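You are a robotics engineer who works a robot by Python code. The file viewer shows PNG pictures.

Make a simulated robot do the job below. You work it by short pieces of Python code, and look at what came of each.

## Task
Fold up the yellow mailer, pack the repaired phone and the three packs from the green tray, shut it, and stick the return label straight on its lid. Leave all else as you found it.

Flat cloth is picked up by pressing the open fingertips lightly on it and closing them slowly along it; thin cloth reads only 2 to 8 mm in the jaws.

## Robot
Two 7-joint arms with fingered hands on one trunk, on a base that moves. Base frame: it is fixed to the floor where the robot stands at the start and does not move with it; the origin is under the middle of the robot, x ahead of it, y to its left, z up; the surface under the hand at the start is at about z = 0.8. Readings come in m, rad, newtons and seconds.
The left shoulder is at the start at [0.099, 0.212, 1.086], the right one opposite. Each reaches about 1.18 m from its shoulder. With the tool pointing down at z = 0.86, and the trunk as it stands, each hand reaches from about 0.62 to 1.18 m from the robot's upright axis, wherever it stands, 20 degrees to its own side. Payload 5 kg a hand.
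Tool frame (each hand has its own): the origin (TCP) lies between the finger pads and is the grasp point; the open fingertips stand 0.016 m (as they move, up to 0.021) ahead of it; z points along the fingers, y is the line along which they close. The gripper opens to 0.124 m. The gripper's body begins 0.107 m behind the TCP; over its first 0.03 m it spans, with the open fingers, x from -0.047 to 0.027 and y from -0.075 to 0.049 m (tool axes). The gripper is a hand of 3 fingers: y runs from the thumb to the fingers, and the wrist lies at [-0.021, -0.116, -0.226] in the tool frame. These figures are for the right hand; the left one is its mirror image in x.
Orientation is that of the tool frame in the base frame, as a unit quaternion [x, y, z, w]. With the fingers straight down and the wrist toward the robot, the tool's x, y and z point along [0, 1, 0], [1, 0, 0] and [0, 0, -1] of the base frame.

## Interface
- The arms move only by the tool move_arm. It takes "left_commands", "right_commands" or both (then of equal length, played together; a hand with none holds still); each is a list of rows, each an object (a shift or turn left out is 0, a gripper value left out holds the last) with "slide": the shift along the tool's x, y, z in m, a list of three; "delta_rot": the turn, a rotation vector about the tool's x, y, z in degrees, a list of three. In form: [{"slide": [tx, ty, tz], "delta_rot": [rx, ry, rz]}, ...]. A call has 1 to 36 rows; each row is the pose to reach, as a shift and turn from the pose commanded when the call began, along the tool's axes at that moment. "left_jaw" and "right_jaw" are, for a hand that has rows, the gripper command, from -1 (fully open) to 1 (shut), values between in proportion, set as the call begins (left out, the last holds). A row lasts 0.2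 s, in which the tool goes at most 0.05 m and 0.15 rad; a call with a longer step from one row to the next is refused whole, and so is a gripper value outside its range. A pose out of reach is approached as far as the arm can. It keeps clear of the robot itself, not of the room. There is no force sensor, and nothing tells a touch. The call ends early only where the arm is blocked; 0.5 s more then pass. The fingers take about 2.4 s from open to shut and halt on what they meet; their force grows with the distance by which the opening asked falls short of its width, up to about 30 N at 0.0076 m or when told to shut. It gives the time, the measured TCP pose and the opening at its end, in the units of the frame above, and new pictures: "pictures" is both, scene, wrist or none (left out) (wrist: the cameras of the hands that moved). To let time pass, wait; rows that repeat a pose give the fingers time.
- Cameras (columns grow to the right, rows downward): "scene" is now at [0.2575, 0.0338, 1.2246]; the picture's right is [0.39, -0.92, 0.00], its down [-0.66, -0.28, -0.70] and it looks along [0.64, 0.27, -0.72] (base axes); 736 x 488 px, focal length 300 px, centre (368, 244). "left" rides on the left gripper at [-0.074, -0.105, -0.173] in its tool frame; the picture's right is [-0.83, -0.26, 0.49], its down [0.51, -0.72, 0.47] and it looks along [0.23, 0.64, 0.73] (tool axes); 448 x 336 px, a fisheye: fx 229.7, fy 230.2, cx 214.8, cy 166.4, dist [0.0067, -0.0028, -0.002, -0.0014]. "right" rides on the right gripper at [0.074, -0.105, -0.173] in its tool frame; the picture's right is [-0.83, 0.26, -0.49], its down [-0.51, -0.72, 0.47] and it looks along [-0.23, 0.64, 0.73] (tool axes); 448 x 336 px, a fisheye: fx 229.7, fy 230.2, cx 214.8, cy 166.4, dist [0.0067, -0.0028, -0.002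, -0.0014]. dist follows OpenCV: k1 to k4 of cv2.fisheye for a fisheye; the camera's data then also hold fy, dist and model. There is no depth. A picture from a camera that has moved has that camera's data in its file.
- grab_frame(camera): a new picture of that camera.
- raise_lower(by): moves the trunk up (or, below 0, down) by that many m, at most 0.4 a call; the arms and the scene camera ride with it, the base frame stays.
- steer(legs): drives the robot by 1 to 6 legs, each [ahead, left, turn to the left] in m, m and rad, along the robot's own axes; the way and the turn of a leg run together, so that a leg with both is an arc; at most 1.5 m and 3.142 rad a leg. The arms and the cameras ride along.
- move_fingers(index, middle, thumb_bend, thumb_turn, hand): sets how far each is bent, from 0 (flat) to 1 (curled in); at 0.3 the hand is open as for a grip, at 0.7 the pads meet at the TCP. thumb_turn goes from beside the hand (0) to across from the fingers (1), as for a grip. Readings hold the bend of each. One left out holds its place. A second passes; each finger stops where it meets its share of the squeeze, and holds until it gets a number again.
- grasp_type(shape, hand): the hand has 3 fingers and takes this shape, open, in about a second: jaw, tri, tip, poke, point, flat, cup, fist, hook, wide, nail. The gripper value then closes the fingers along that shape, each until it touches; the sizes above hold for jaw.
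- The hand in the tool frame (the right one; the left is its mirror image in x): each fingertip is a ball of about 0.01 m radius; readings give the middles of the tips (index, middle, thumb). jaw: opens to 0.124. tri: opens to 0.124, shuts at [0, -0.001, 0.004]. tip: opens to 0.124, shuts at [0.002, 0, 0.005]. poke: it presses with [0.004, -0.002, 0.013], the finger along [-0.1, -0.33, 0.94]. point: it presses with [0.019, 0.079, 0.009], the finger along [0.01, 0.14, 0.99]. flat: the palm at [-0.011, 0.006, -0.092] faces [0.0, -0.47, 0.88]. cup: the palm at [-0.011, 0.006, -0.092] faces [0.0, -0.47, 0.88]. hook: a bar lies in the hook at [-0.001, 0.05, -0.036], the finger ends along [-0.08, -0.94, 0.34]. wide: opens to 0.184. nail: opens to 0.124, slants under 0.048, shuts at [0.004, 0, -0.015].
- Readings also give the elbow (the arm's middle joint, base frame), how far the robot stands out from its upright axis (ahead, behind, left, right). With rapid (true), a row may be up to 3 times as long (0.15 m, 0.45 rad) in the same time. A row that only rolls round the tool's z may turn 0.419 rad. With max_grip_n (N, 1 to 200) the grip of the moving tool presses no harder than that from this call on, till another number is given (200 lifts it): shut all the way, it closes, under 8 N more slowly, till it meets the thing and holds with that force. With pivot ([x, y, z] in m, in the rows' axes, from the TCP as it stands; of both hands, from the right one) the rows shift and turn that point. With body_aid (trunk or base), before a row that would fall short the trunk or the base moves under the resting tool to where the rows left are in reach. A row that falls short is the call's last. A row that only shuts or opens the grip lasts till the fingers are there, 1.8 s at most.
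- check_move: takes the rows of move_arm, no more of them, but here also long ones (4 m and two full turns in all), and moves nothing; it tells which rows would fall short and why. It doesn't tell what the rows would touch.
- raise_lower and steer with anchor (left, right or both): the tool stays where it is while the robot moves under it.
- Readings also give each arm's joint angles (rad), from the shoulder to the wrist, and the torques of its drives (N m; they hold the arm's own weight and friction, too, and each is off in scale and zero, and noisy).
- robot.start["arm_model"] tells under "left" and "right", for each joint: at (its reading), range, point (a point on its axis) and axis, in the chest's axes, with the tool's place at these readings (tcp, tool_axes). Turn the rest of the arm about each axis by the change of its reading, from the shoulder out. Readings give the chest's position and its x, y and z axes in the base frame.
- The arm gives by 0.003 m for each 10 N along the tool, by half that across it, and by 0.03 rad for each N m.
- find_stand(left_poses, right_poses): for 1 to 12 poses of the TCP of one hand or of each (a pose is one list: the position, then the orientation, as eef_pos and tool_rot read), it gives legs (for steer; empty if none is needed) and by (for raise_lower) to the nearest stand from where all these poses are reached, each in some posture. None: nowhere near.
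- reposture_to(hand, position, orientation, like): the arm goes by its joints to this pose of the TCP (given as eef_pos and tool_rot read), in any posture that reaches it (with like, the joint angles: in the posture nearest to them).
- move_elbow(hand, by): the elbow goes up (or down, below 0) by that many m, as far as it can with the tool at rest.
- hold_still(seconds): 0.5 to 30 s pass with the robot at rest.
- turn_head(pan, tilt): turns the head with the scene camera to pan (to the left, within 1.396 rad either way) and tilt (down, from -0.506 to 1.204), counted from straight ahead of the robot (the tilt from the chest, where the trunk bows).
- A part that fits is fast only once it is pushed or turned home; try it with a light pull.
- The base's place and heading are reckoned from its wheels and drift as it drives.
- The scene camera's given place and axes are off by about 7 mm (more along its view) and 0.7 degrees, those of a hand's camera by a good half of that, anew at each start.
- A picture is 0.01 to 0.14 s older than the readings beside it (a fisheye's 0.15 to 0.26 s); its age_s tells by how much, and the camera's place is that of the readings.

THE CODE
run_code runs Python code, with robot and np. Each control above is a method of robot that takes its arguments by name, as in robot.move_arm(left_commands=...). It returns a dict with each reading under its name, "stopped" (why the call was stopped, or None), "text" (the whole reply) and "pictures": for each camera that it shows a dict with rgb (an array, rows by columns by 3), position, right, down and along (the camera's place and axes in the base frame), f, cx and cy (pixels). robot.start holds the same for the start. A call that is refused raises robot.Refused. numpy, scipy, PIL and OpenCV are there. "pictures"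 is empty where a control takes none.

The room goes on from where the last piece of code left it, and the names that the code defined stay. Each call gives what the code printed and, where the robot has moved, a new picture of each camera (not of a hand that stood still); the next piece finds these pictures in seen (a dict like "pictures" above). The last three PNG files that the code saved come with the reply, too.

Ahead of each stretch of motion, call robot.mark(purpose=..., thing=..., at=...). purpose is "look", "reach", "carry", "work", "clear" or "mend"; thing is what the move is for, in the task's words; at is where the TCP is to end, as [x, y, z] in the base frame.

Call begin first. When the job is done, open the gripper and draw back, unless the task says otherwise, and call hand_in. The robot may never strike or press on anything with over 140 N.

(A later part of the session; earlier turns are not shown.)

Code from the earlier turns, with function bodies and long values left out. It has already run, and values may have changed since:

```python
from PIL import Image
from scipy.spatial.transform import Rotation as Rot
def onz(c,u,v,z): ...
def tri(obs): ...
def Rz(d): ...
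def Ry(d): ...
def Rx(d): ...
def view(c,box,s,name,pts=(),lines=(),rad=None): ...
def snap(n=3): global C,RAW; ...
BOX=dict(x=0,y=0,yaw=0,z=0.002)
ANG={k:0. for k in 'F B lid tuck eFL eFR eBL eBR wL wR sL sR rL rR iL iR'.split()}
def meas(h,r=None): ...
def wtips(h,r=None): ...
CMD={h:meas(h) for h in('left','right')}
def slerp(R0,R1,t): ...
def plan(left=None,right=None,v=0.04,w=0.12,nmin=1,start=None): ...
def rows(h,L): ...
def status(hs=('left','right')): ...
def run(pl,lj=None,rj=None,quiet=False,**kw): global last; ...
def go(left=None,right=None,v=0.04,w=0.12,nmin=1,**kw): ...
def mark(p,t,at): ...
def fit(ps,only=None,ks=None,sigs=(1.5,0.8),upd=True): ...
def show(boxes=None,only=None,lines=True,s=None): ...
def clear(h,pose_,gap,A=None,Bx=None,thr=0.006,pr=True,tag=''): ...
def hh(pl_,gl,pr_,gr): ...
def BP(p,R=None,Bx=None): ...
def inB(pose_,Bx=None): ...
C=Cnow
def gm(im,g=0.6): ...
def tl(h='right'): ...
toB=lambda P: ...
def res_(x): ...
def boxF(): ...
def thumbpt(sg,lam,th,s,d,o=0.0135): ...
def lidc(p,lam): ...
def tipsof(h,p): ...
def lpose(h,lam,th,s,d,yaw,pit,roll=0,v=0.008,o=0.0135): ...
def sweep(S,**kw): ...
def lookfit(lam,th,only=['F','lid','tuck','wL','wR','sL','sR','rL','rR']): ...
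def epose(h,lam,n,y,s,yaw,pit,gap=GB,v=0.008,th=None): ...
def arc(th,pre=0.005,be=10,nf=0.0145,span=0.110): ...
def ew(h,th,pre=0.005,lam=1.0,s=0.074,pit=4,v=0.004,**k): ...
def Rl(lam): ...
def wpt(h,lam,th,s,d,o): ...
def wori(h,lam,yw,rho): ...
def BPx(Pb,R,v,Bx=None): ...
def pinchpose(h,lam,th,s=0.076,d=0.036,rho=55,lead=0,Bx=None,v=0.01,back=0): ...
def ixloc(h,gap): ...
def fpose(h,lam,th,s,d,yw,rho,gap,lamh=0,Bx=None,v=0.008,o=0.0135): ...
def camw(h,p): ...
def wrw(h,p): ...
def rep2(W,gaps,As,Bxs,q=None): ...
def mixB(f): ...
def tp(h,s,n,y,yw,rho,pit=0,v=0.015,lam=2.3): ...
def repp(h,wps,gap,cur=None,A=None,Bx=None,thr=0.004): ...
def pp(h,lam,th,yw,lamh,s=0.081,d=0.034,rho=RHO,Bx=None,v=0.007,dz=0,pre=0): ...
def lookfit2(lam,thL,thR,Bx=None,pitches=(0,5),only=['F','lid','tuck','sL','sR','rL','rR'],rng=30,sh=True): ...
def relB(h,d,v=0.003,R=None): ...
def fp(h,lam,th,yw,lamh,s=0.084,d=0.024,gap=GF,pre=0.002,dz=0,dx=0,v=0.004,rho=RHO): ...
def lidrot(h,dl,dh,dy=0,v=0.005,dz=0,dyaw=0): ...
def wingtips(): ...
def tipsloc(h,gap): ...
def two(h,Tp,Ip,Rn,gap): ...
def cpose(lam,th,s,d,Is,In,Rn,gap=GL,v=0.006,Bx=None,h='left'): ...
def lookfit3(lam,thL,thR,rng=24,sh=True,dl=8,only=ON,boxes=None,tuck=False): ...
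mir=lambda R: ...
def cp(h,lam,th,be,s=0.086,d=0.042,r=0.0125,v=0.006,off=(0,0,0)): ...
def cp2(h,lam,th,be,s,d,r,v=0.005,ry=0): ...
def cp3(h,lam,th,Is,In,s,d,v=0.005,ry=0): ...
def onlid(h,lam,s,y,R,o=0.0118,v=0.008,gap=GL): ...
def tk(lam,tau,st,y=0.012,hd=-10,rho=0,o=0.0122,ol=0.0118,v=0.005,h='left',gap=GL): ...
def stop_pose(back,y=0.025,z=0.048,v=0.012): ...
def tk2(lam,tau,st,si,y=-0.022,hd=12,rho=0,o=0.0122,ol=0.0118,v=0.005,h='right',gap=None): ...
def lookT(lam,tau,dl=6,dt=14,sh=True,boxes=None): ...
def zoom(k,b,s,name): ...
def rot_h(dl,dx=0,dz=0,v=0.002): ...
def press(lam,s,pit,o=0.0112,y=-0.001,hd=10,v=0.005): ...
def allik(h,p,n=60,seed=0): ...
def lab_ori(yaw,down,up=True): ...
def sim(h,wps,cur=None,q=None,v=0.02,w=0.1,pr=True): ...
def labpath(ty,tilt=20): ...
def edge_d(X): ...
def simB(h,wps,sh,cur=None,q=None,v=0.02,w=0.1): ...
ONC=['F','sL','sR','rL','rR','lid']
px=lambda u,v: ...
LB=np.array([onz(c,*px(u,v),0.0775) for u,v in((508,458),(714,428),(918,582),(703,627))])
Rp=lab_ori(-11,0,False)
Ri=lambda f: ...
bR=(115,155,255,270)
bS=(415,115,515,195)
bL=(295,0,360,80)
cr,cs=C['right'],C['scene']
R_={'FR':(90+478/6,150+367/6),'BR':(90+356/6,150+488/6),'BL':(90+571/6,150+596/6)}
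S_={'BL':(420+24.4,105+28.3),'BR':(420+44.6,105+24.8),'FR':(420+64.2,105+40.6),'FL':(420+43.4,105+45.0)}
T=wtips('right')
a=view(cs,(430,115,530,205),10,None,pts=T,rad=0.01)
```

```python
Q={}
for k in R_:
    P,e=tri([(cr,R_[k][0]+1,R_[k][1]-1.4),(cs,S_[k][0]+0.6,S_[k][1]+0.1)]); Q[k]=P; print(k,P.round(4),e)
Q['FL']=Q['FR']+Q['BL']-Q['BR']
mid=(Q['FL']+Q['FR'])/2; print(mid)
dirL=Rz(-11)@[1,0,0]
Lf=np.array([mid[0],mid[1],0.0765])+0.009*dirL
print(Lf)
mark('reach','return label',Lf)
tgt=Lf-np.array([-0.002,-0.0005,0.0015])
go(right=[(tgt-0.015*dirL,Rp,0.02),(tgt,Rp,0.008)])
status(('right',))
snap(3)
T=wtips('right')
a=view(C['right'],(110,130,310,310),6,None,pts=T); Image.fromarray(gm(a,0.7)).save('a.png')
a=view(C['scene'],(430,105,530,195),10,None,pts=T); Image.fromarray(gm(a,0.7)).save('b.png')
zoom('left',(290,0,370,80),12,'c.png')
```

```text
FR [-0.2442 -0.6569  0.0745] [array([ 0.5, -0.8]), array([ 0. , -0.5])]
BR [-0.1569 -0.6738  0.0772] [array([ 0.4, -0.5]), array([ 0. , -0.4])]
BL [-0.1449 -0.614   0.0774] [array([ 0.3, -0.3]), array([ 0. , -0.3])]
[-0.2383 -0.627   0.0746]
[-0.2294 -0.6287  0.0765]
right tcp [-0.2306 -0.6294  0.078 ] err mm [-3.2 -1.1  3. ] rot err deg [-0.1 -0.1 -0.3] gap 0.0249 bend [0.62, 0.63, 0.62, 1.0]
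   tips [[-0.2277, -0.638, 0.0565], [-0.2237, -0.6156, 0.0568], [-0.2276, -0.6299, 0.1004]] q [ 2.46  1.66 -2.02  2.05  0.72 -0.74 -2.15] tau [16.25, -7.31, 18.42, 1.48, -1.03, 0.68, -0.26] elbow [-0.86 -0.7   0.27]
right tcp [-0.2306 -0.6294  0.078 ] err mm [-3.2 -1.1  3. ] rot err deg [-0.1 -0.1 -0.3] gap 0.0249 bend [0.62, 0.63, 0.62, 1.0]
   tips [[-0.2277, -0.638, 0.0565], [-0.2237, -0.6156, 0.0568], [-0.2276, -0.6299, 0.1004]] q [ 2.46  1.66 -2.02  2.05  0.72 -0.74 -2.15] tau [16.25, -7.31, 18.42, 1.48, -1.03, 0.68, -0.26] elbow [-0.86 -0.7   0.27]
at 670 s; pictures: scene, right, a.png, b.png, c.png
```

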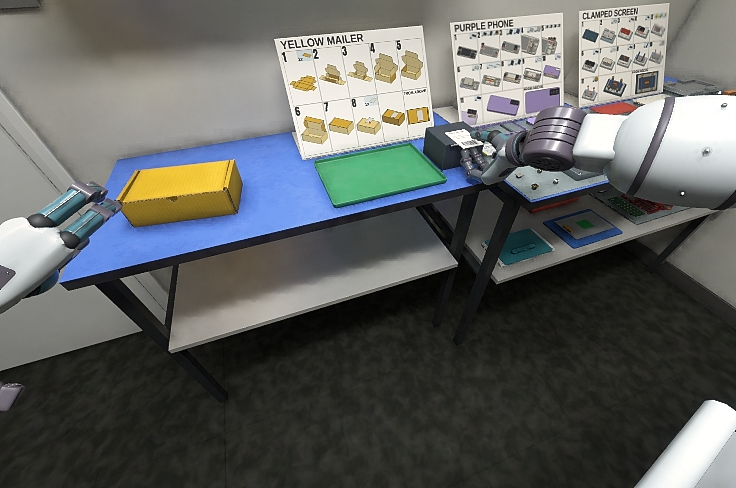

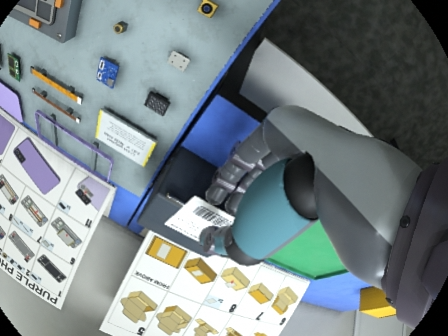

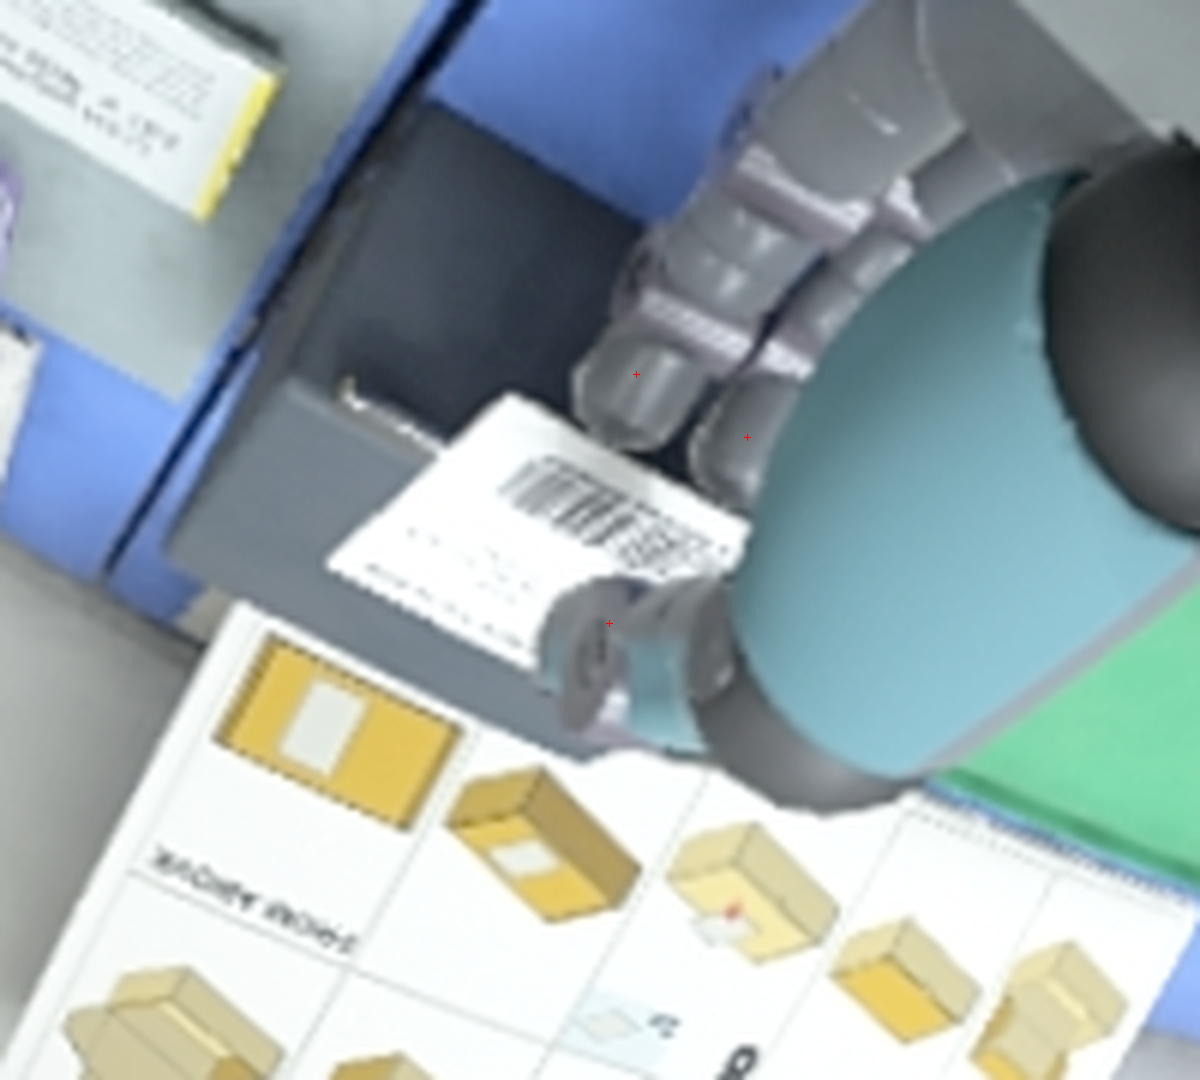

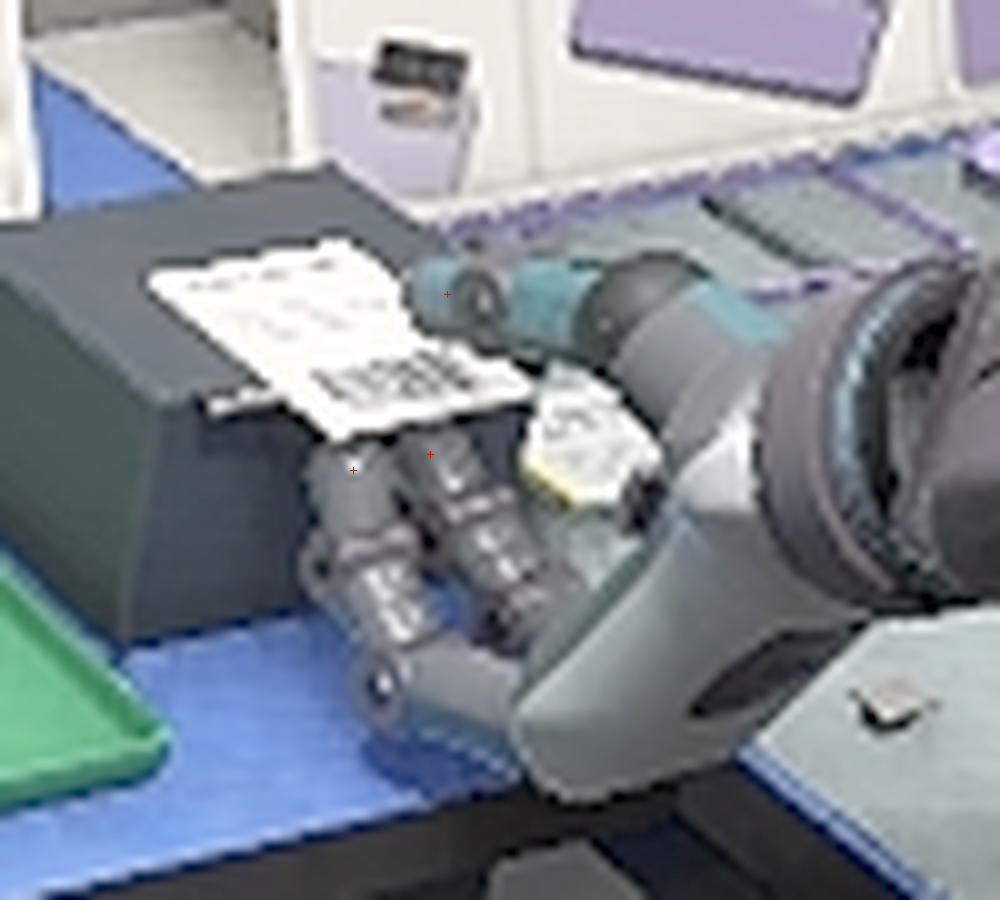

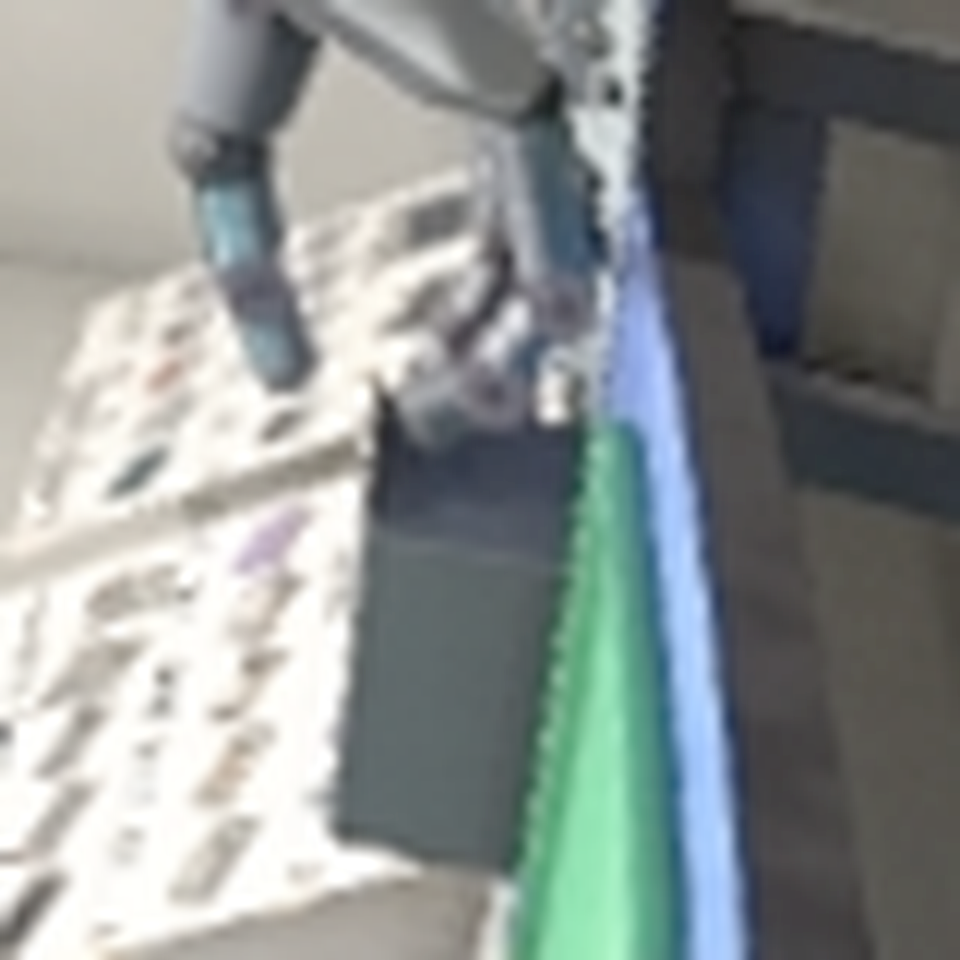

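```python
cr2=C['right']; cs2=C['scene']
R2={'FR':(110+512/6,130+391/6),'BR':(110+326/6,130+568/6)}
for k in R2:
    P,e=tri([(cr,R_[k][0]+1,R_[k][1]-1.4),(cr2,R2[k][0]+1,R2[k][1]-1.4)]); print(k,'wrist only',P.round(4),e)
    P,e=tri([(cr,R_[k][0]+1,R_[k][1]-1.4),(cr2,R2[k][0]+1,R2[k][1]-1.4),(cs,S_[k][0]+0.6,S_[k][1]+0.1)]); print(k,P.round(4),e)
    P,e=tri([(cr2,R2[k][0]+1,R2[k][1]-1.4),(cs,S_[k][0]+0.6,S_[k][1]+0.1)]); print(k,P.round(4),e)
    P0,R0=meas('right'); print('  in tool',((P-P0)@R0).round(4))
print(tl('right'))
```

```text
FR wrist only [-0.2357 -0.6569  0.0719] [array([0.2, 0.3]), array([-0.3, -0.4])]
FR [-0.2437 -0.657   0.0751] [array([ 0.2, -0.1]), array([ 0.8, -1.7]), array([-0.1, -0.8])]
FR [-0.2437 -0.6568  0.075 ] [array([ 1. , -1.7]), array([-0.1, -0.7])]
  in tool [ 0.0295  0.003  -0.0075]
BR wrist only [-0.1466 -0.674   0.0752] [array([0.2, 0.5]), array([-0.3, -0.6])]
BR [-0.157  -0.6734  0.0781] [array([0.3, 0.2]), array([ 0.4, -1.3]), array([ 0.1, -0.7])]
BR [-0.1574 -0.6729  0.0784] [array([ 0.8, -1.1]), array([ 0. , -0.7])]
  in tool [ 0.0283 -0.0001  0.0803]
[[ 0.0079  0.0215  0.0045]
 [-0.0149  0.0212  0.004 ]
 [-0.     -0.0224  0.0032]]
at 670 s; pictures: none, as the robot has not moved
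```

```python
print('lip from end',np.linalg.norm(onz(cr2,110+447/6,130+447/6,0.074)-onz(cr2,*R2['FR'],0.074)))
P=CMD['right'][0]+0.004*dirL+[0,0,-0.002]
mark('reach','return label',P)
go(right=[(P,Rp,0.004)],quiet=True)
go(right=[(P,Rp,0.004)],rj=1,max_grip_n=8)
snap(3)
T=wtips('right')
print(tl('right'))
a=view(C['right'],(110,130,310,310),6,None,pts=T); Image.fromarray(gm(a,0.7)).save('a.png')
a=view(C['scene'],(430,105,530,195),10,None,pts=T); Image.fromarray(gm(a,0.7)).save('b.png')
zoom('left',(290,0,370,80),12,'c.png')
```

```text
lip from end 0.025919857919083213
right tcp [-0.2256 -0.6287  0.0768] err mm [-2.1  0.3  3.8] rot err deg [-0.  -0.1 -0.2] gap 0.0004 bend [0.71, 0.71, 0.68, 1.0]
   tips [[-0.2227, -0.6385, 0.0705], [-0.2185, -0.6151, 0.0713], [-0.2225, -0.6289, 0.0886]] q [ 2.46  1.66 -2.02  2.04  0.71 -0.73 -2.14] tau [16.63, -7.82, 18.78, 1.15, -0.85, 0.77, -0.28] elbow [-0.86 -0.7   0.27]
[[ 0.009   0.0063  0.0047]
 [-0.0148  0.0055  0.0043]
 [-0.0004 -0.0118  0.0031]]
at 672 s; pictures: scene, right, a.png, b.png, c.png
```

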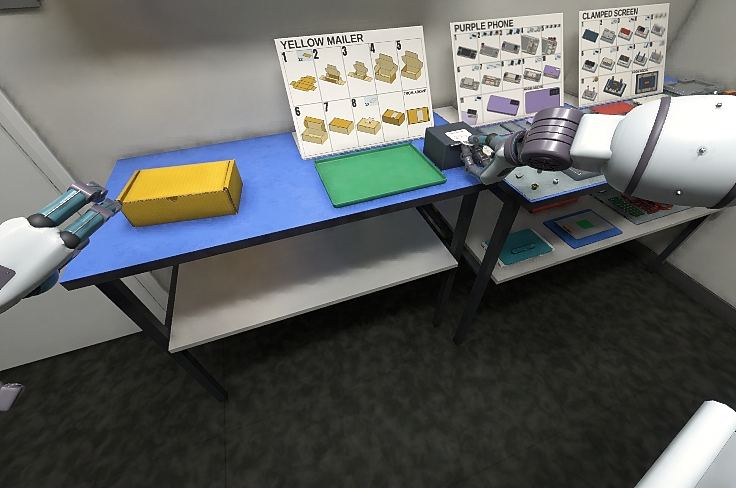

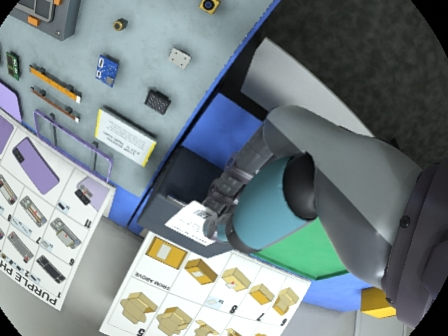

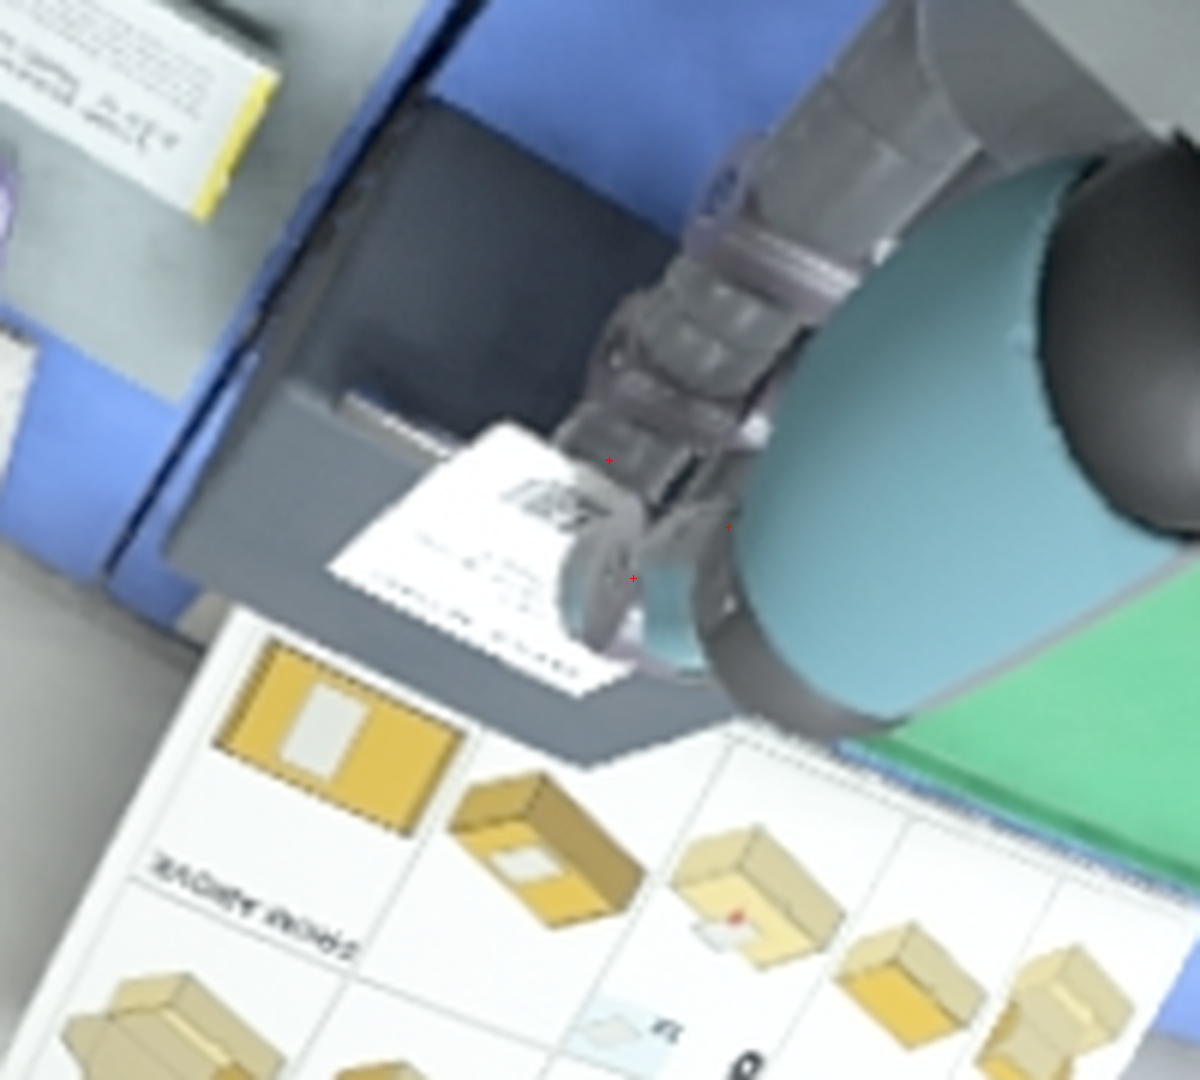

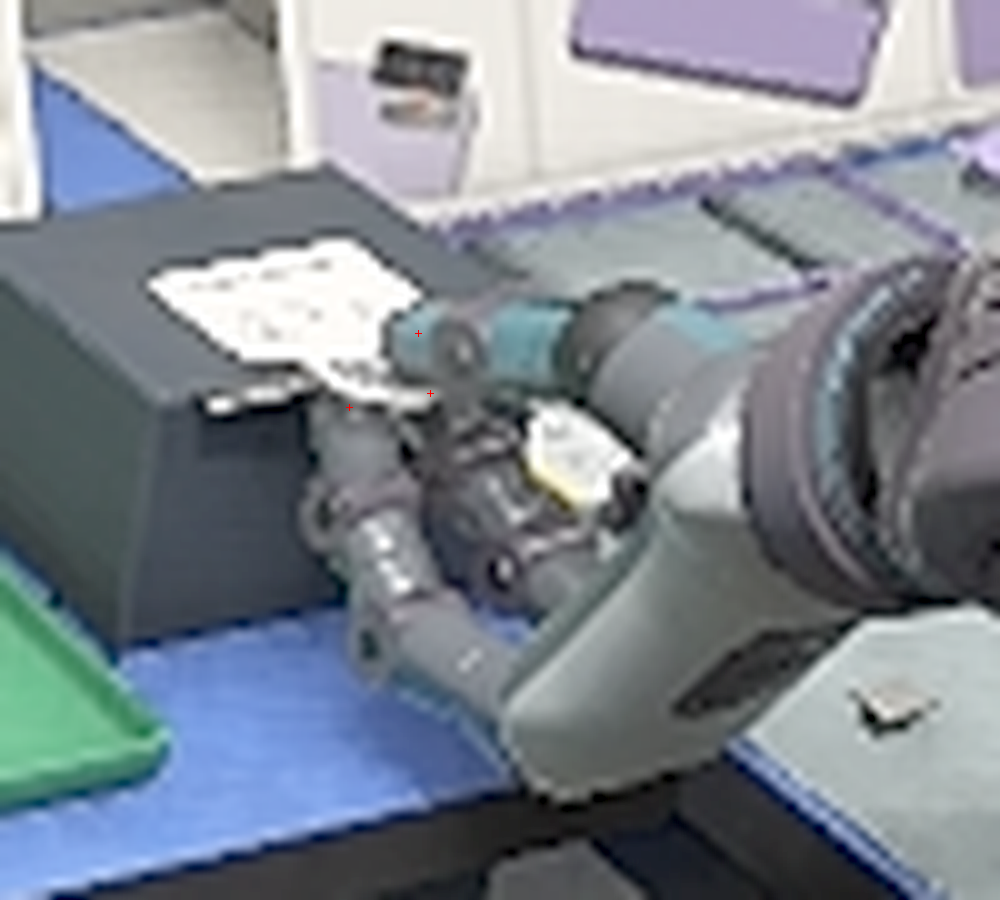

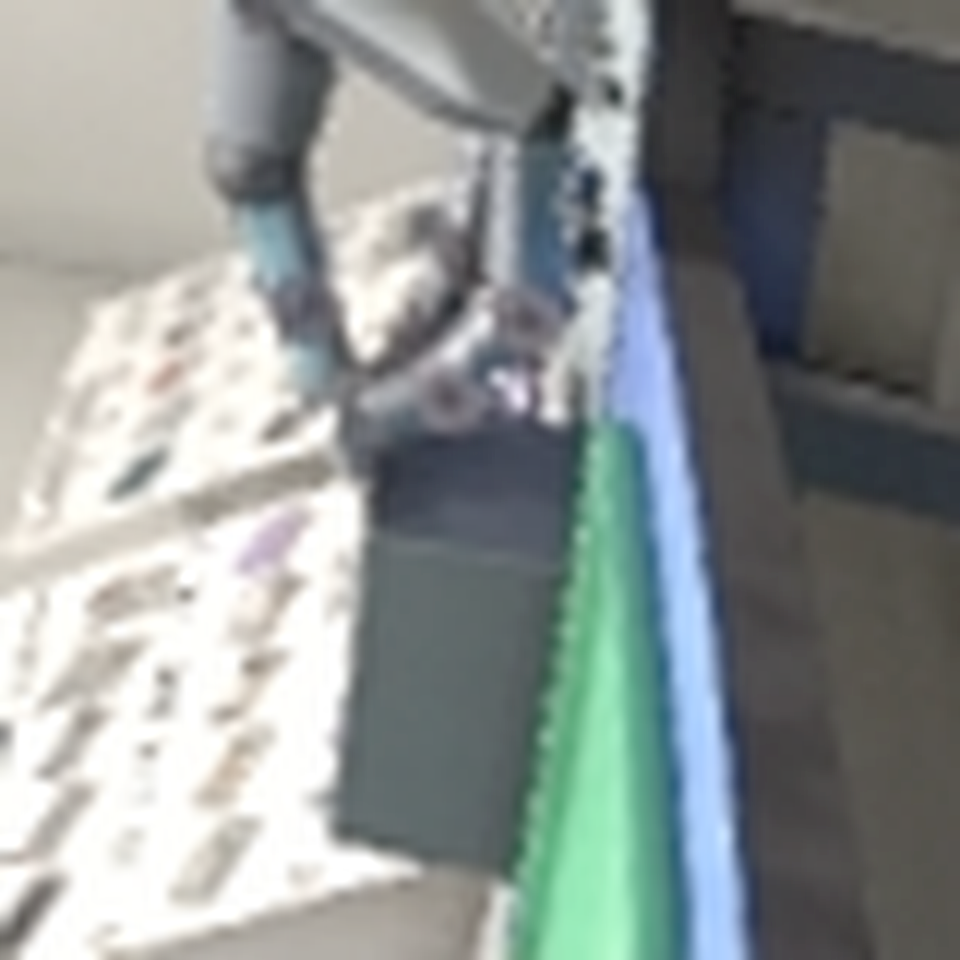

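```python
P=CMD['right'][0].copy()
P1=P+[0,0,0.012]+0.001*dirL
P2=P+[-0.02,0.012,0.07]
mark('carry','return label',P2)
go(right=[(P1,Rp,0.005),(P2,Rp,0.012)])
snap(3)
T=wtips('right')
print(tl('right'))
a=view(C['right'],(110,130,310,310),6,None); Image.fromarray(gm(a,0.8)).save('a.png')
a=view(C['scene'],(430,85,530,175),10,None); Image.fromarray(gm(a,0.8)).save('b.png')
zoom('left',(270,0,370,80),12,'c.png')
```

```text
right tcp [-0.2458 -0.6161  0.1451] err mm [-2.3  0.9  2.1] rot err deg [-0.  -0.1 -0.2] gap 0.0 bend [0.71, 0.71, 0.69, 1.0]
   tips [[-0.2437, -0.6243, 0.14], [-0.2384, -0.6005, 0.1403], [-0.2427, -0.6168, 0.1556]] q [ 2.57  1.71 -1.95  2.12  0.86 -0.87 -2.27] tau [14.85, -12.11, 18.06, 0.91, -1.04, 1.04, -0.23] elbow [-0.88 -0.7   0.26]
[[ 0.0076  0.0051  0.0036]
 [-0.0168  0.0048  0.0042]
 [ 0.0001 -0.0105  0.0032]]
at 674 s; pictures: scene, right, a.png, b.png, c.png
```

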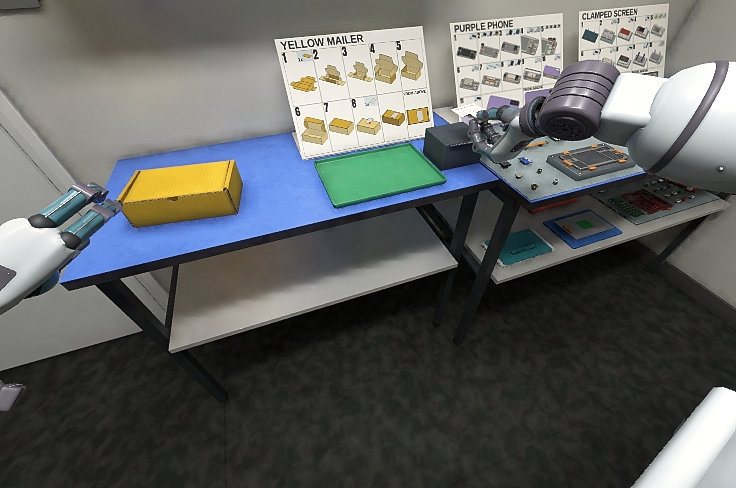

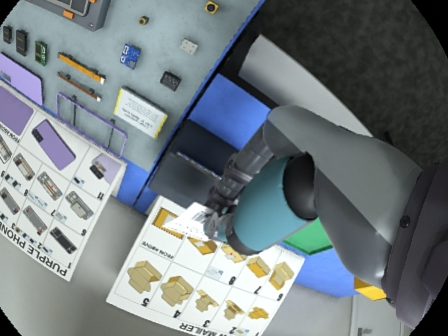

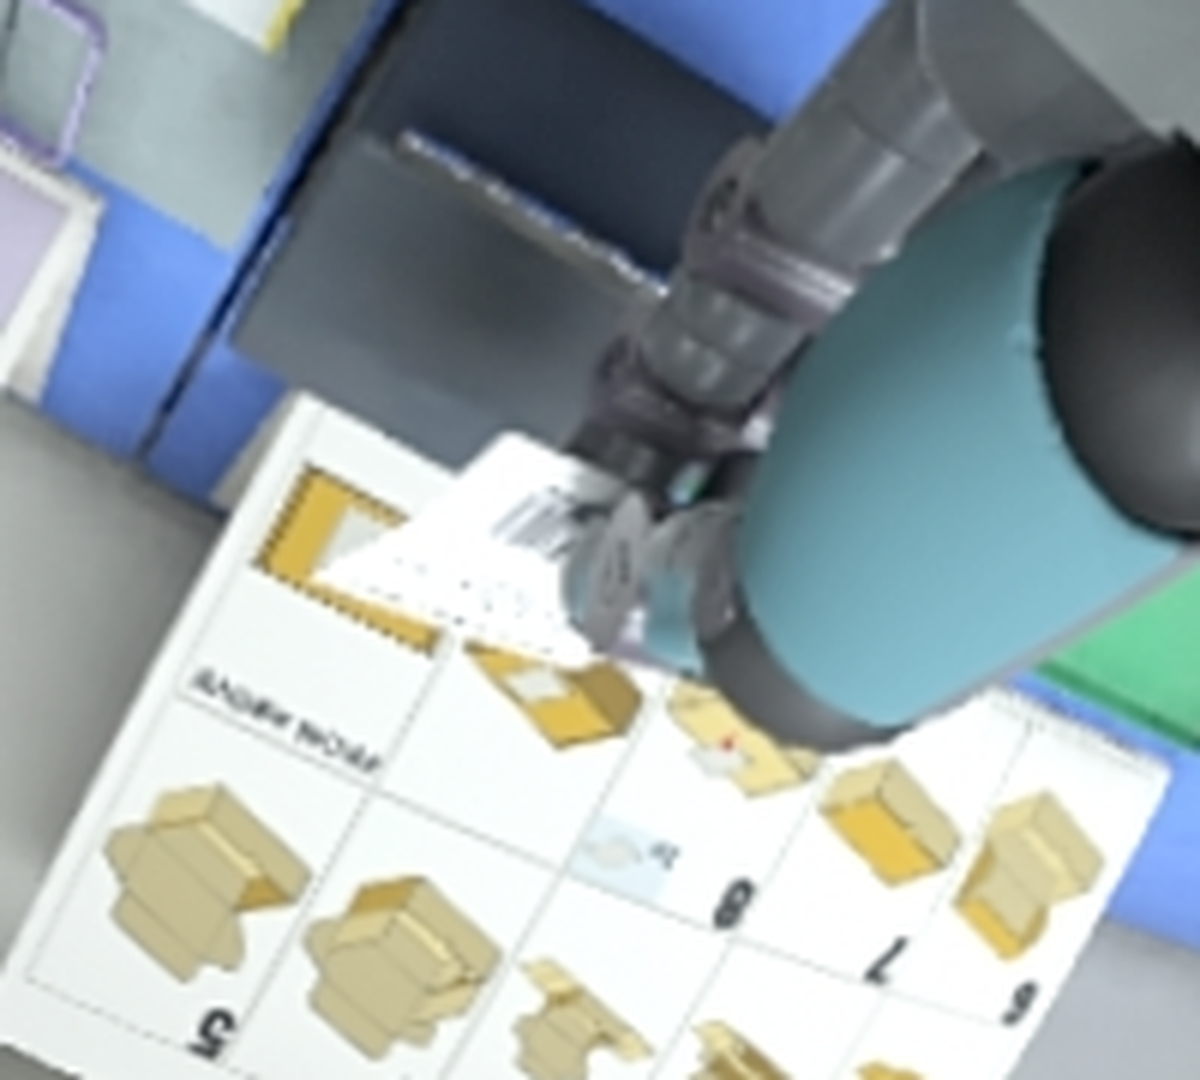

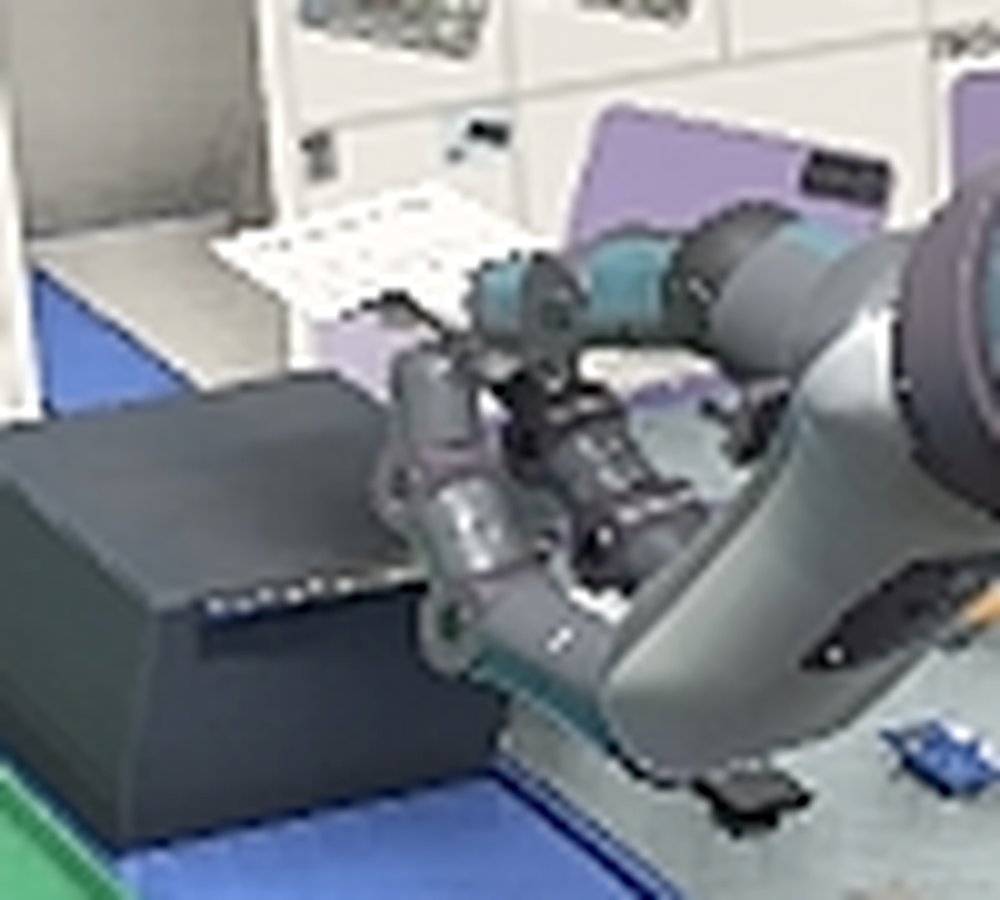

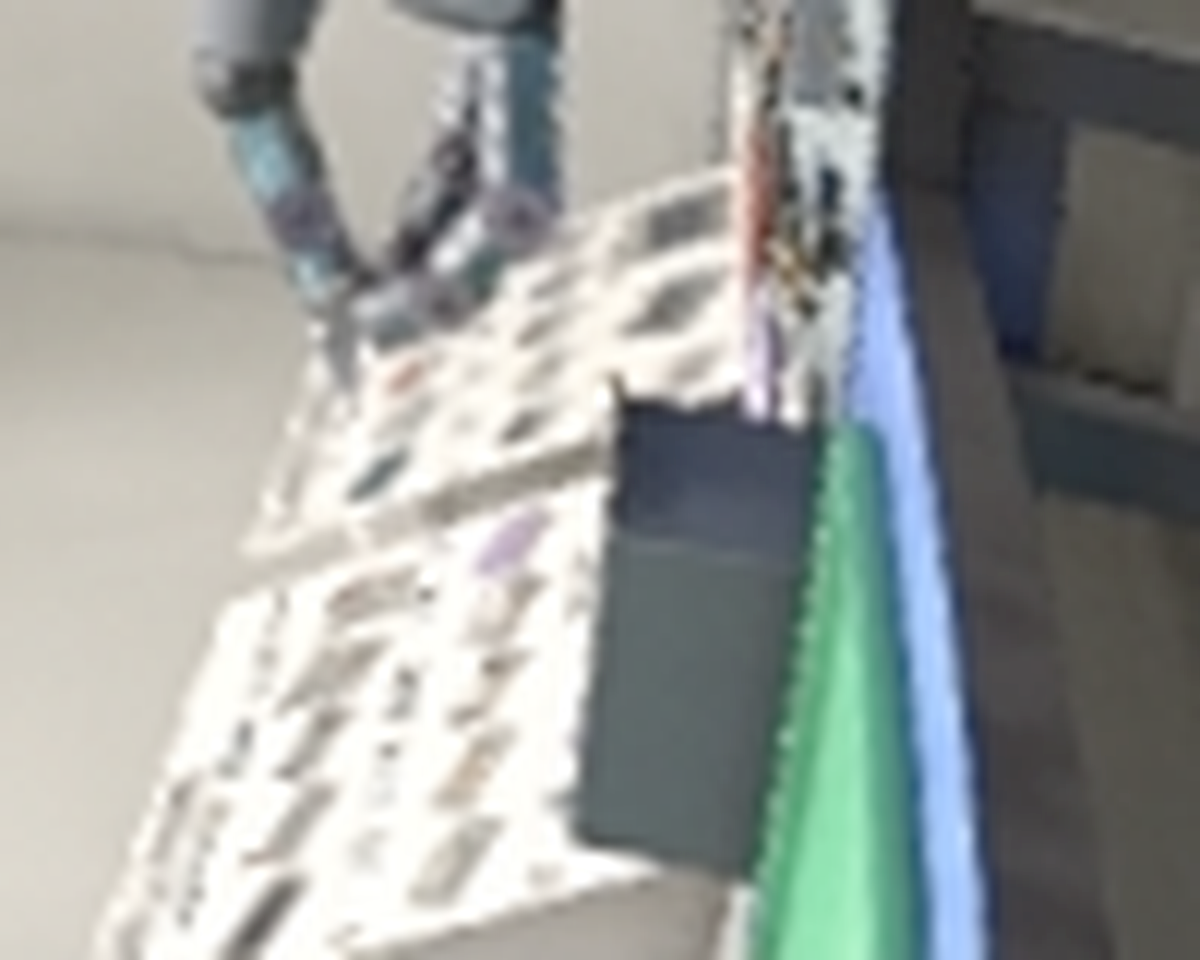

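```python
cr3=C['right']; cs3=C['scene']
P0,R0=meas('right')
for k,(a,b) in {'BR':((110+312/6,130+583/6),(430+44.2,85+18.0)),'BL':((110+590/6,130+668/6),(430+21.0,85+24.5))}.items():
    P,e=tri([(cr3,a[0]+1,a[1]-1.4),(cs3,b[0]+0.6,b[1]+0.1)]); print(k,P.round(4),e,'tool',((P-P0)@R0).round(4))
print(BOX,ANG,ONC)
im=np.array(Image.fromarray(np.asarray(cr3['rgb']).astype(np.uint8)).crop((150,185,240,255)).resize((1260,980),Image.BICUBIC)).astype(float)
im=np.clip((im-170)*3,0,255).astype(np.uint8); Image.fromarray(im).save('a.png')
```

```text
BR [-0.1784 -0.6623  0.1531] [array([ 0.2, -0.3]), array([-0. , -0.2])] tool [ 0.0322 -0.0078  0.0752]
BL [-0.1654 -0.6023  0.1439] [array([-0.5,  1.1]), array([0. , 0.7])] tool [-0.0292  0.0014  0.0762]
{'x': -0.0029, 'y': 0.0243, 'yaw': -18.9972, 'z': 0.003, 'roll': 0, 'pitch': 0} {'F': 90, 'B': 89.5, 'lid': 91.4648, 'tuck': 90.4398, 'eFL': 90, 'eFR': 90, 'eBL': 90, 'eBR': 90, 'wL': 91, 'wR': 91, 'sL': 90, 'sR': 90, 'rL': 82, 'rR': 82, 'iL': 98, 'iR': 98} ['F', 'sL', 'sR', 'rL', 'rR', 'lid']
at 674 s; pictures: a.png
```

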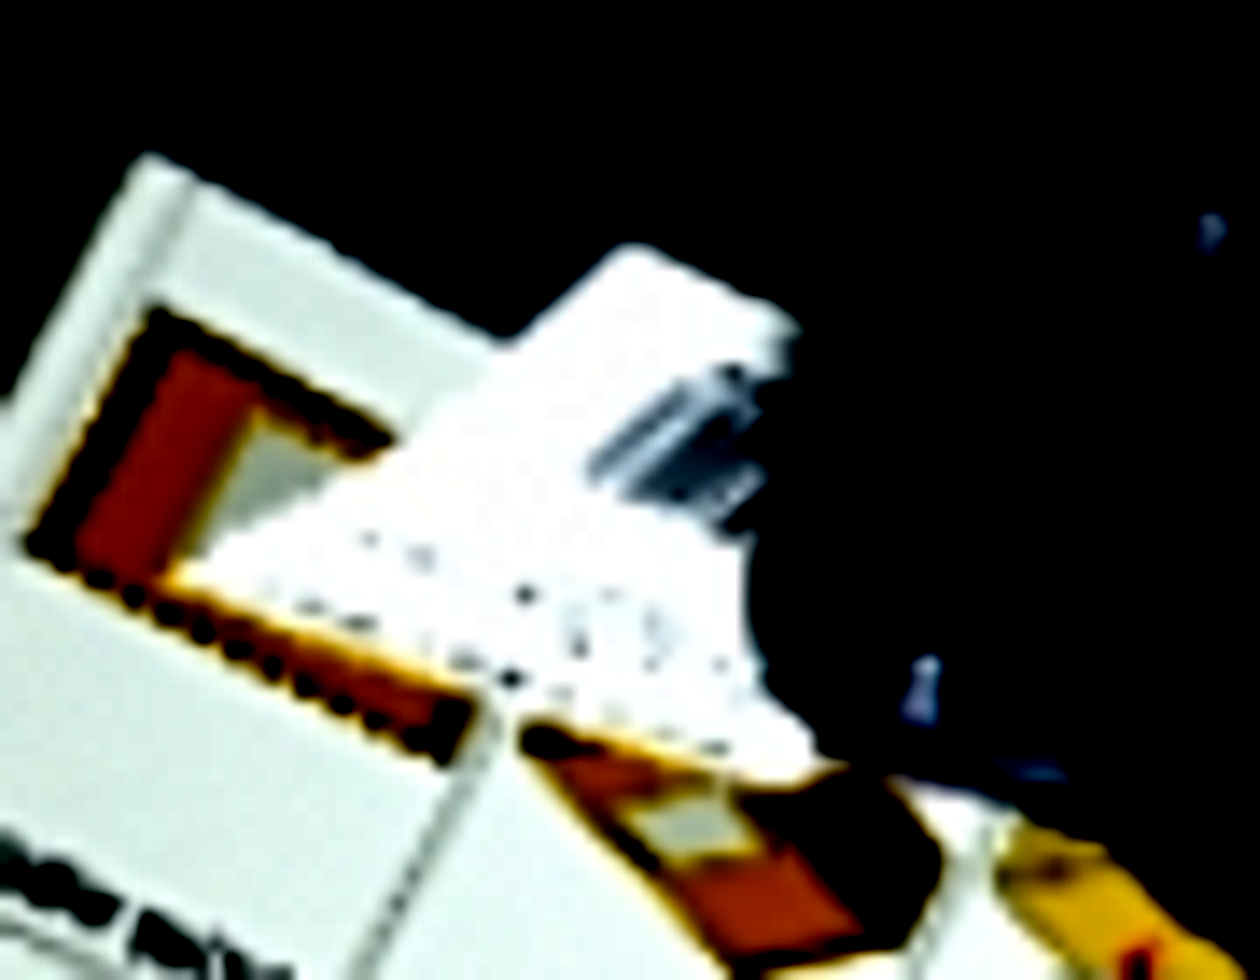

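```python
FAR=np.array([0.0015,-0.003,0.0757])   # far-edge middle in right tool
def rpose(edge,tilt,roll=0,yaw=0):
    R=Rz(yaw)@Ry(tilt)@Rx(roll)@lab_ori(0,0,False)
    return BP(np.array(edge)-R@FAR,R)
try: Rx
except NameError:
    def Rx(a): return Rot.from_euler('x',a,degrees=True).as_matrix()
for tilt in (18,22,26,30):
    p=rpose([0.048,-0.015,0.072],tilt,7)
    print(tilt,inB(p)[0].round(4)); clear('right',p,0.0,thr=0.02); clear('right',p,0.02,thr=0.02)
pr_=rpose([0.048,-0.015,0.072],22,7)
print((pr_[1]@np.array([0.0322,-0.0078,0.0752])+pr_[0]).round(4),(pr_[1]@np.array([-0.0292,0.0014,0.0762])+pr_[0]).round(4))
TH=np.array([0,-0.011,0.0035])
def lpose(pt,yaw,down):
    R=lab_ori(yaw,down,True); return BP(np.array(pt)+[0,0,0.01]-R@TH,R)
for yaw in (-30,-45,-60,-75):
  for down in (55,70,88):
    p=lpose([0.038,-0.015,0.072],yaw,down)
    print(yaw,down,end=' '); sim('left',[(p[0]+[-0.1,0.08,0.12],slerp(CMD['left'][1],p[1],0.6))],pr=False)
    c_,q_=sim('left',[(p[0]+[-0.1,0.08,0.12],slerp(CMD['left'][1],p[1],0.6))],pr=False)
    sim('left',[p],cur=c_,q=q_)
```

```text
18 [-0.0249 -0.0131  0.0927]
 right ['md2-F(in) -10', 'md3-lid(in) -11', 'ix2-tuck(out) -10']
 right ['ix2-F(out) -12', 'ix3-lid(out) -9', 'md2-tuck(in) -12']
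22 [-0.0232 -0.0131  0.0978]
 right ['md2-F(in) -10', 'ix2-lid(out) -9', 'md2-tuck(out) -8']
 right ['ix2-F(out) -11', 'ix3-lid(out) -10', 'md2-tuck(out) -12']
26 [-0.0213 -0.0131  0.1027]
 right ['md2-F(in) -3', 'ix3-lid(out) -2', 'md2-tuck(out) -1']
 right ['md2-F(out) -9', 'ix3-lid(out) -10', 'md2-tuck(in) -7']
30 [-0.019  -0.0131  0.1074]
 right ['md2-F(out) 4', 'ix3-lid(out) 4', 'md2-tuck(out) 6']
 right ['md2-F(out) -2', 'ix3-lid(out) -3', 'md2-tuck(in) 1']
[ 0.0274 -0.0348  0.0731] [0.0479 0.0237 0.0712]
-30 55 [ 0.033 -0.008  0.091] [ 2.3   0.56 -1.9   1.32 -0.31  0.15  1.99] e 0 mg 0.52 |q6|min 0.00 el [-0.44  0.43  0.31] wr [-0.1   0.18  0.21] po 0.254 fa 0.21
-30 70 [ 0.034 -0.009  0.089] [ 2.59  0.35 -2.38  1.22  0.06  0.28  1.99] e 0.0001 mg 0.19 |q6|min 0.01 el [-0.43  0.34  0.43] wr [-0.07  0.15  0.26] po 0.244 fa 0.262
-30 88 [ 0.035 -0.01   0.086] [ 2.62  0.15 -2.54  1.01 -0.19  0.59  2.4 ] e 0.0002 mg 0.03 |q6|min 0.08 el [-0.42  0.25  0.45] wr [-0.03  0.1   0.31] po 0.235 fa 0.308
-45 55 [ 0.031 -0.009  0.091] [ 1.94  0.5  -1.23  1.11 -0.93  0.69  2.13] e 0.0001 mg 0.76 |q6|min 0.40 el [-0.44  0.4   0.18] wr [-0.05  0.2   0.21] po 0.253 fa 0.204
-45 70 [ 0.032 -0.01   0.089] [ 2.34  0.42 -1.92  1.04 -0.48  0.64  2.1 ] e 0.0001 mg 0.44 |q6|min 0.26 el [-0.42  0.37  0.33] wr [-0.03  0.17  0.26] po 0.242 fa 0.262
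-45 88 [ 0.033 -0.012  0.086] [ 2.54  0.15 -2.44  0.86 -0.14  0.81  2.1 ] e 0.0002 mg 0.12 |q6|min 0.26 el [-0.41  0.25  0.42] wr [-0.    0.11  0.31] po 0.231 fa 0.308
-60 55 [ 0.029 -0.009  0.091] [ 1.89  0.32 -0.94  0.8  -1.01  1.13  1.9 ] e 0.0002 mg 0.73 |q6|min 0.76 el [-0.42  0.33  0.16] wr [0.01 0.22 0.21] po 0.253 fa 0.195
-60 70 [ 0.03  -0.011  0.089] [ 2.02  0.3  -1.11  0.77 -1.13  1.18  2.04] e 0.0001 mg 0.70 |q6|min 0.80 el [-0.4   0.31  0.21] wr [0.01 0.18 0.26] po 0.242 fa 0.243
-60 88 [ 0.03  -0.013  0.086] [ 2.1   0.17 -1.12  0.64 -1.42  1.35  2.15] e 0.0002 mg 0.57 |q6|min 1.01 el [-0.39  0.25  0.25] wr [0.03 0.11 0.31] po 0.224 fa 0.283
-75 55 [ 0.028 -0.009  0.091] [ 2.08  0.06 -0.93  0.16 -0.96  1.57  1.53] e 0.0069 mg 0.12 |q6|min 0.99 el [-0.39  0.21  0.25] wr [0.06 0.21 0.21] po 0.25 fa 0.21
-75 70 [ 0.028 -0.011  0.089] [ 2.14  0.03 -1.06  0.16 -1.09  1.55  1.6 ] e 0.0028 mg 0.12 |q6|min 1.00 el [-0.38  0.19  0.27] wr [0.06 0.17 0.26] po 0.24 fa 0.257
-75 88 [ 0.027 -0.013  0.086] [ 2.2  -0.04 -1.21  0.16 -1.26  1.54  1.68] e 0.0025 mg 0.12 |q6|min 1.06 el [-0.39  0.15  0.3 ] wr [0.06 0.11 0.31] po 0.222 fa 0.298
at 674 s; pictures: none, as the robot has not moved
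```

```python
ONC=['F','sL','sR','rL','rR','lid']
B0=dict(BOX)
for ks in (['scene'],['left'],['scene','left']):
    print(ks,fit(['x','y','yaw'],ONC,ks,upd=False))
TILT=33
pr_=rpose([0.050,-0.015,0.072],TILT,7); print(inB(pr_)[0]); clear('right',pr_,0.0,thr=0.03)
hov=rpose([0.046,-0.015,0.097],TILT,7)
via=(np.array([-0.13,-0.33,0.175]),slerp(Rp,hov[1],0.5))
sim('right',[via,hov,pr_])
for yaw in (-45,-55):
  for down in (55,65):
    p=lpose([0.038,-0.015,0.072],yaw,down); print(yaw,down,hh(p,0.0,pr_,0.0),hh(p,0.0,pr_,0.04),clear('left',p,0.0,thr=0.02,pr=False),toB(camw('left',p)))
pl=plan(right=[(*via,0.04),(*hov,0.035)])
print(len(pl['right']))
print(robot.check_move(right_commands=rows('right',pl['right']))['text'][:400])
```

```text
['scene'] {'x': -0.0037, 'y': 0.0166, 'yaw': -18.8257}
['left'] {'x': -0.0054, 'y': 0.0236, 'yaw': -17.9271}
['scene', 'left'] {'x': -0.0033, 'y': 0.0171, 'yaw': -19.8048}
[-0.015  -0.0131  0.1109]
 right ['md2-F(out) 9', 'ix3-lid(out) 8', 'md2-tuck(in) 12']
[-0.13  -0.33   0.175] [ 2.57  1.01 -1.88  1.99  1.14 -1.26 -1.76] e 0 mg 0.37 |q6|min 0.90 el [-0.59 -0.61  0.38] wr [-0.3  -0.27  0.35] po 0.223 fa 0.319
[-0.025  0.018  0.136] [ 2.42  0.24 -1.76  1.29  1.47 -1.36 -1.64] e 0 mg 0.40 |q6|min 1.27 el [-0.39 -0.3   0.38] wr [-0.14  0.07  0.36] po 0.212 fa 0.358
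[-0.021  0.017  0.111] [ 2.39  0.24 -1.77  1.29  1.45 -1.34 -1.63] e 0.0001 mg 0.56 |q6|min 1.34 el [-0.39 -0.3   0.37] wr [-0.14  0.06  0.33] po 0.309 fa 0.333
-45 55 ('th1', 'md3', -0.001) ('palm', 'th2', 0.005) ['md3-B(in) 12', 'th3-lid(out) -3'] [-0.1404  0.0587  0.1727]
-45 65 ('th1', 'md3', 0.001) ('cam', 'palm', 0.004) ['md3-B(in) 9', 'th3-lid(out) -3'] [-0.1273  0.0457  0.2022]
-55 55 ('th1', 'md3', 0.009) ('palm', 'th2', 0.009) ['md3-B(in) 12', 'th3-lid(out) -3'] [-0.1248  0.0886  0.1727]
-55 65 ('th1', 'md3', 0.01) ('palm', 'th2', 0.012) ['md3-B(in) 9', 'th3-lid(out) -3'] [-0.1143  0.0734  0.2022]
19
every row is in reach
right fingertips at the last pose, as now bent (base frame): [[0.616, 0.529, 0.931], [0.616, 0.553, 0.934], [0.624, 0.536, 0.946]]
at 674 s; pictures: scene
```

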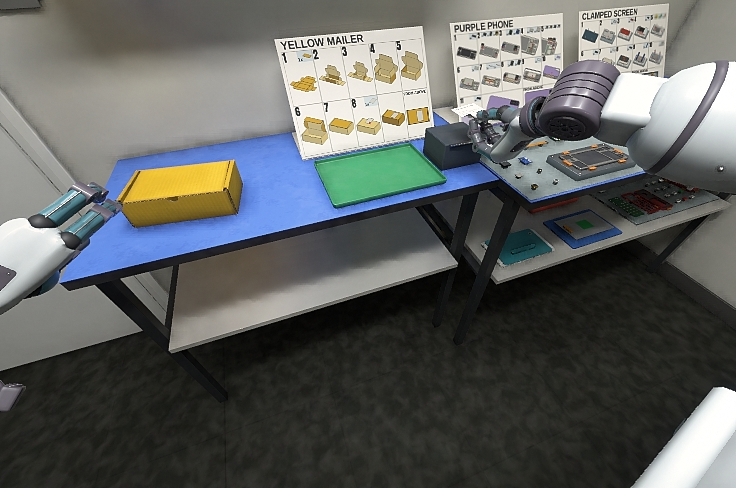

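```python
BOX.update(x=-0.004,y=0.021,yaw=-18.7)
pr_=rpose([0.050,-0.015,0.072],TILT,7); hov=rpose([0.046,-0.015,0.097],TILT,7)
via=(np.array([-0.14,-0.33,0.18]),slerp(Rp,hov[1],0.5))
pl=plan(right=[(*via,0.04),(hov[0]+[-0.01,-0.05,0.012],hov[1],0.04),(*hov,0.025)])
d=min(hh(CMD['left'],0.06,p,0.0)[2] for p in pl['right']); print('hand-hand',d,[c for c in (clear('right',p,0.0,thr=0.02,pr=False) for p in pl['right']) if c])
if d>0.02:
    mark('carry','return label',hov[0])
    run(pl)
    snap(3)
    print(tl('right'))
    show({'scene':(100,100,320,260),'left':(180,100,400,330),'right':(100,120,330,320)},only=ONC)
```

```text
hand-hand 0.065 []
right tcp [-0.0292  0.0148  0.1386] err mm [-2.9  0.2  2.7] rot err deg [ 0.  -0.4 -0. ] gap 0.0 bend [0.71, 0.71, 0.69, 1.0]
   tips [[-0.0305, 0.0064, 0.1306], [-0.0216, 0.0305, 0.1341], [-0.0217, 0.0108, 0.1456]] q [ 2.43  0.25 -1.76  1.32  1.48 -1.36 -1.63] tau [49.64, 2.01, 16.8, -3.94, -0.61, 0.0, -0.14] elbow [-0.39 -0.3   0.38]
[[ 0.0091  0.0049  0.0055]
 [-0.0168  0.0048  0.0042]
 [ 0.0001 -0.0105  0.0032]]
at 679 s; pictures: scene, right, a.png, b.png, c.png
```

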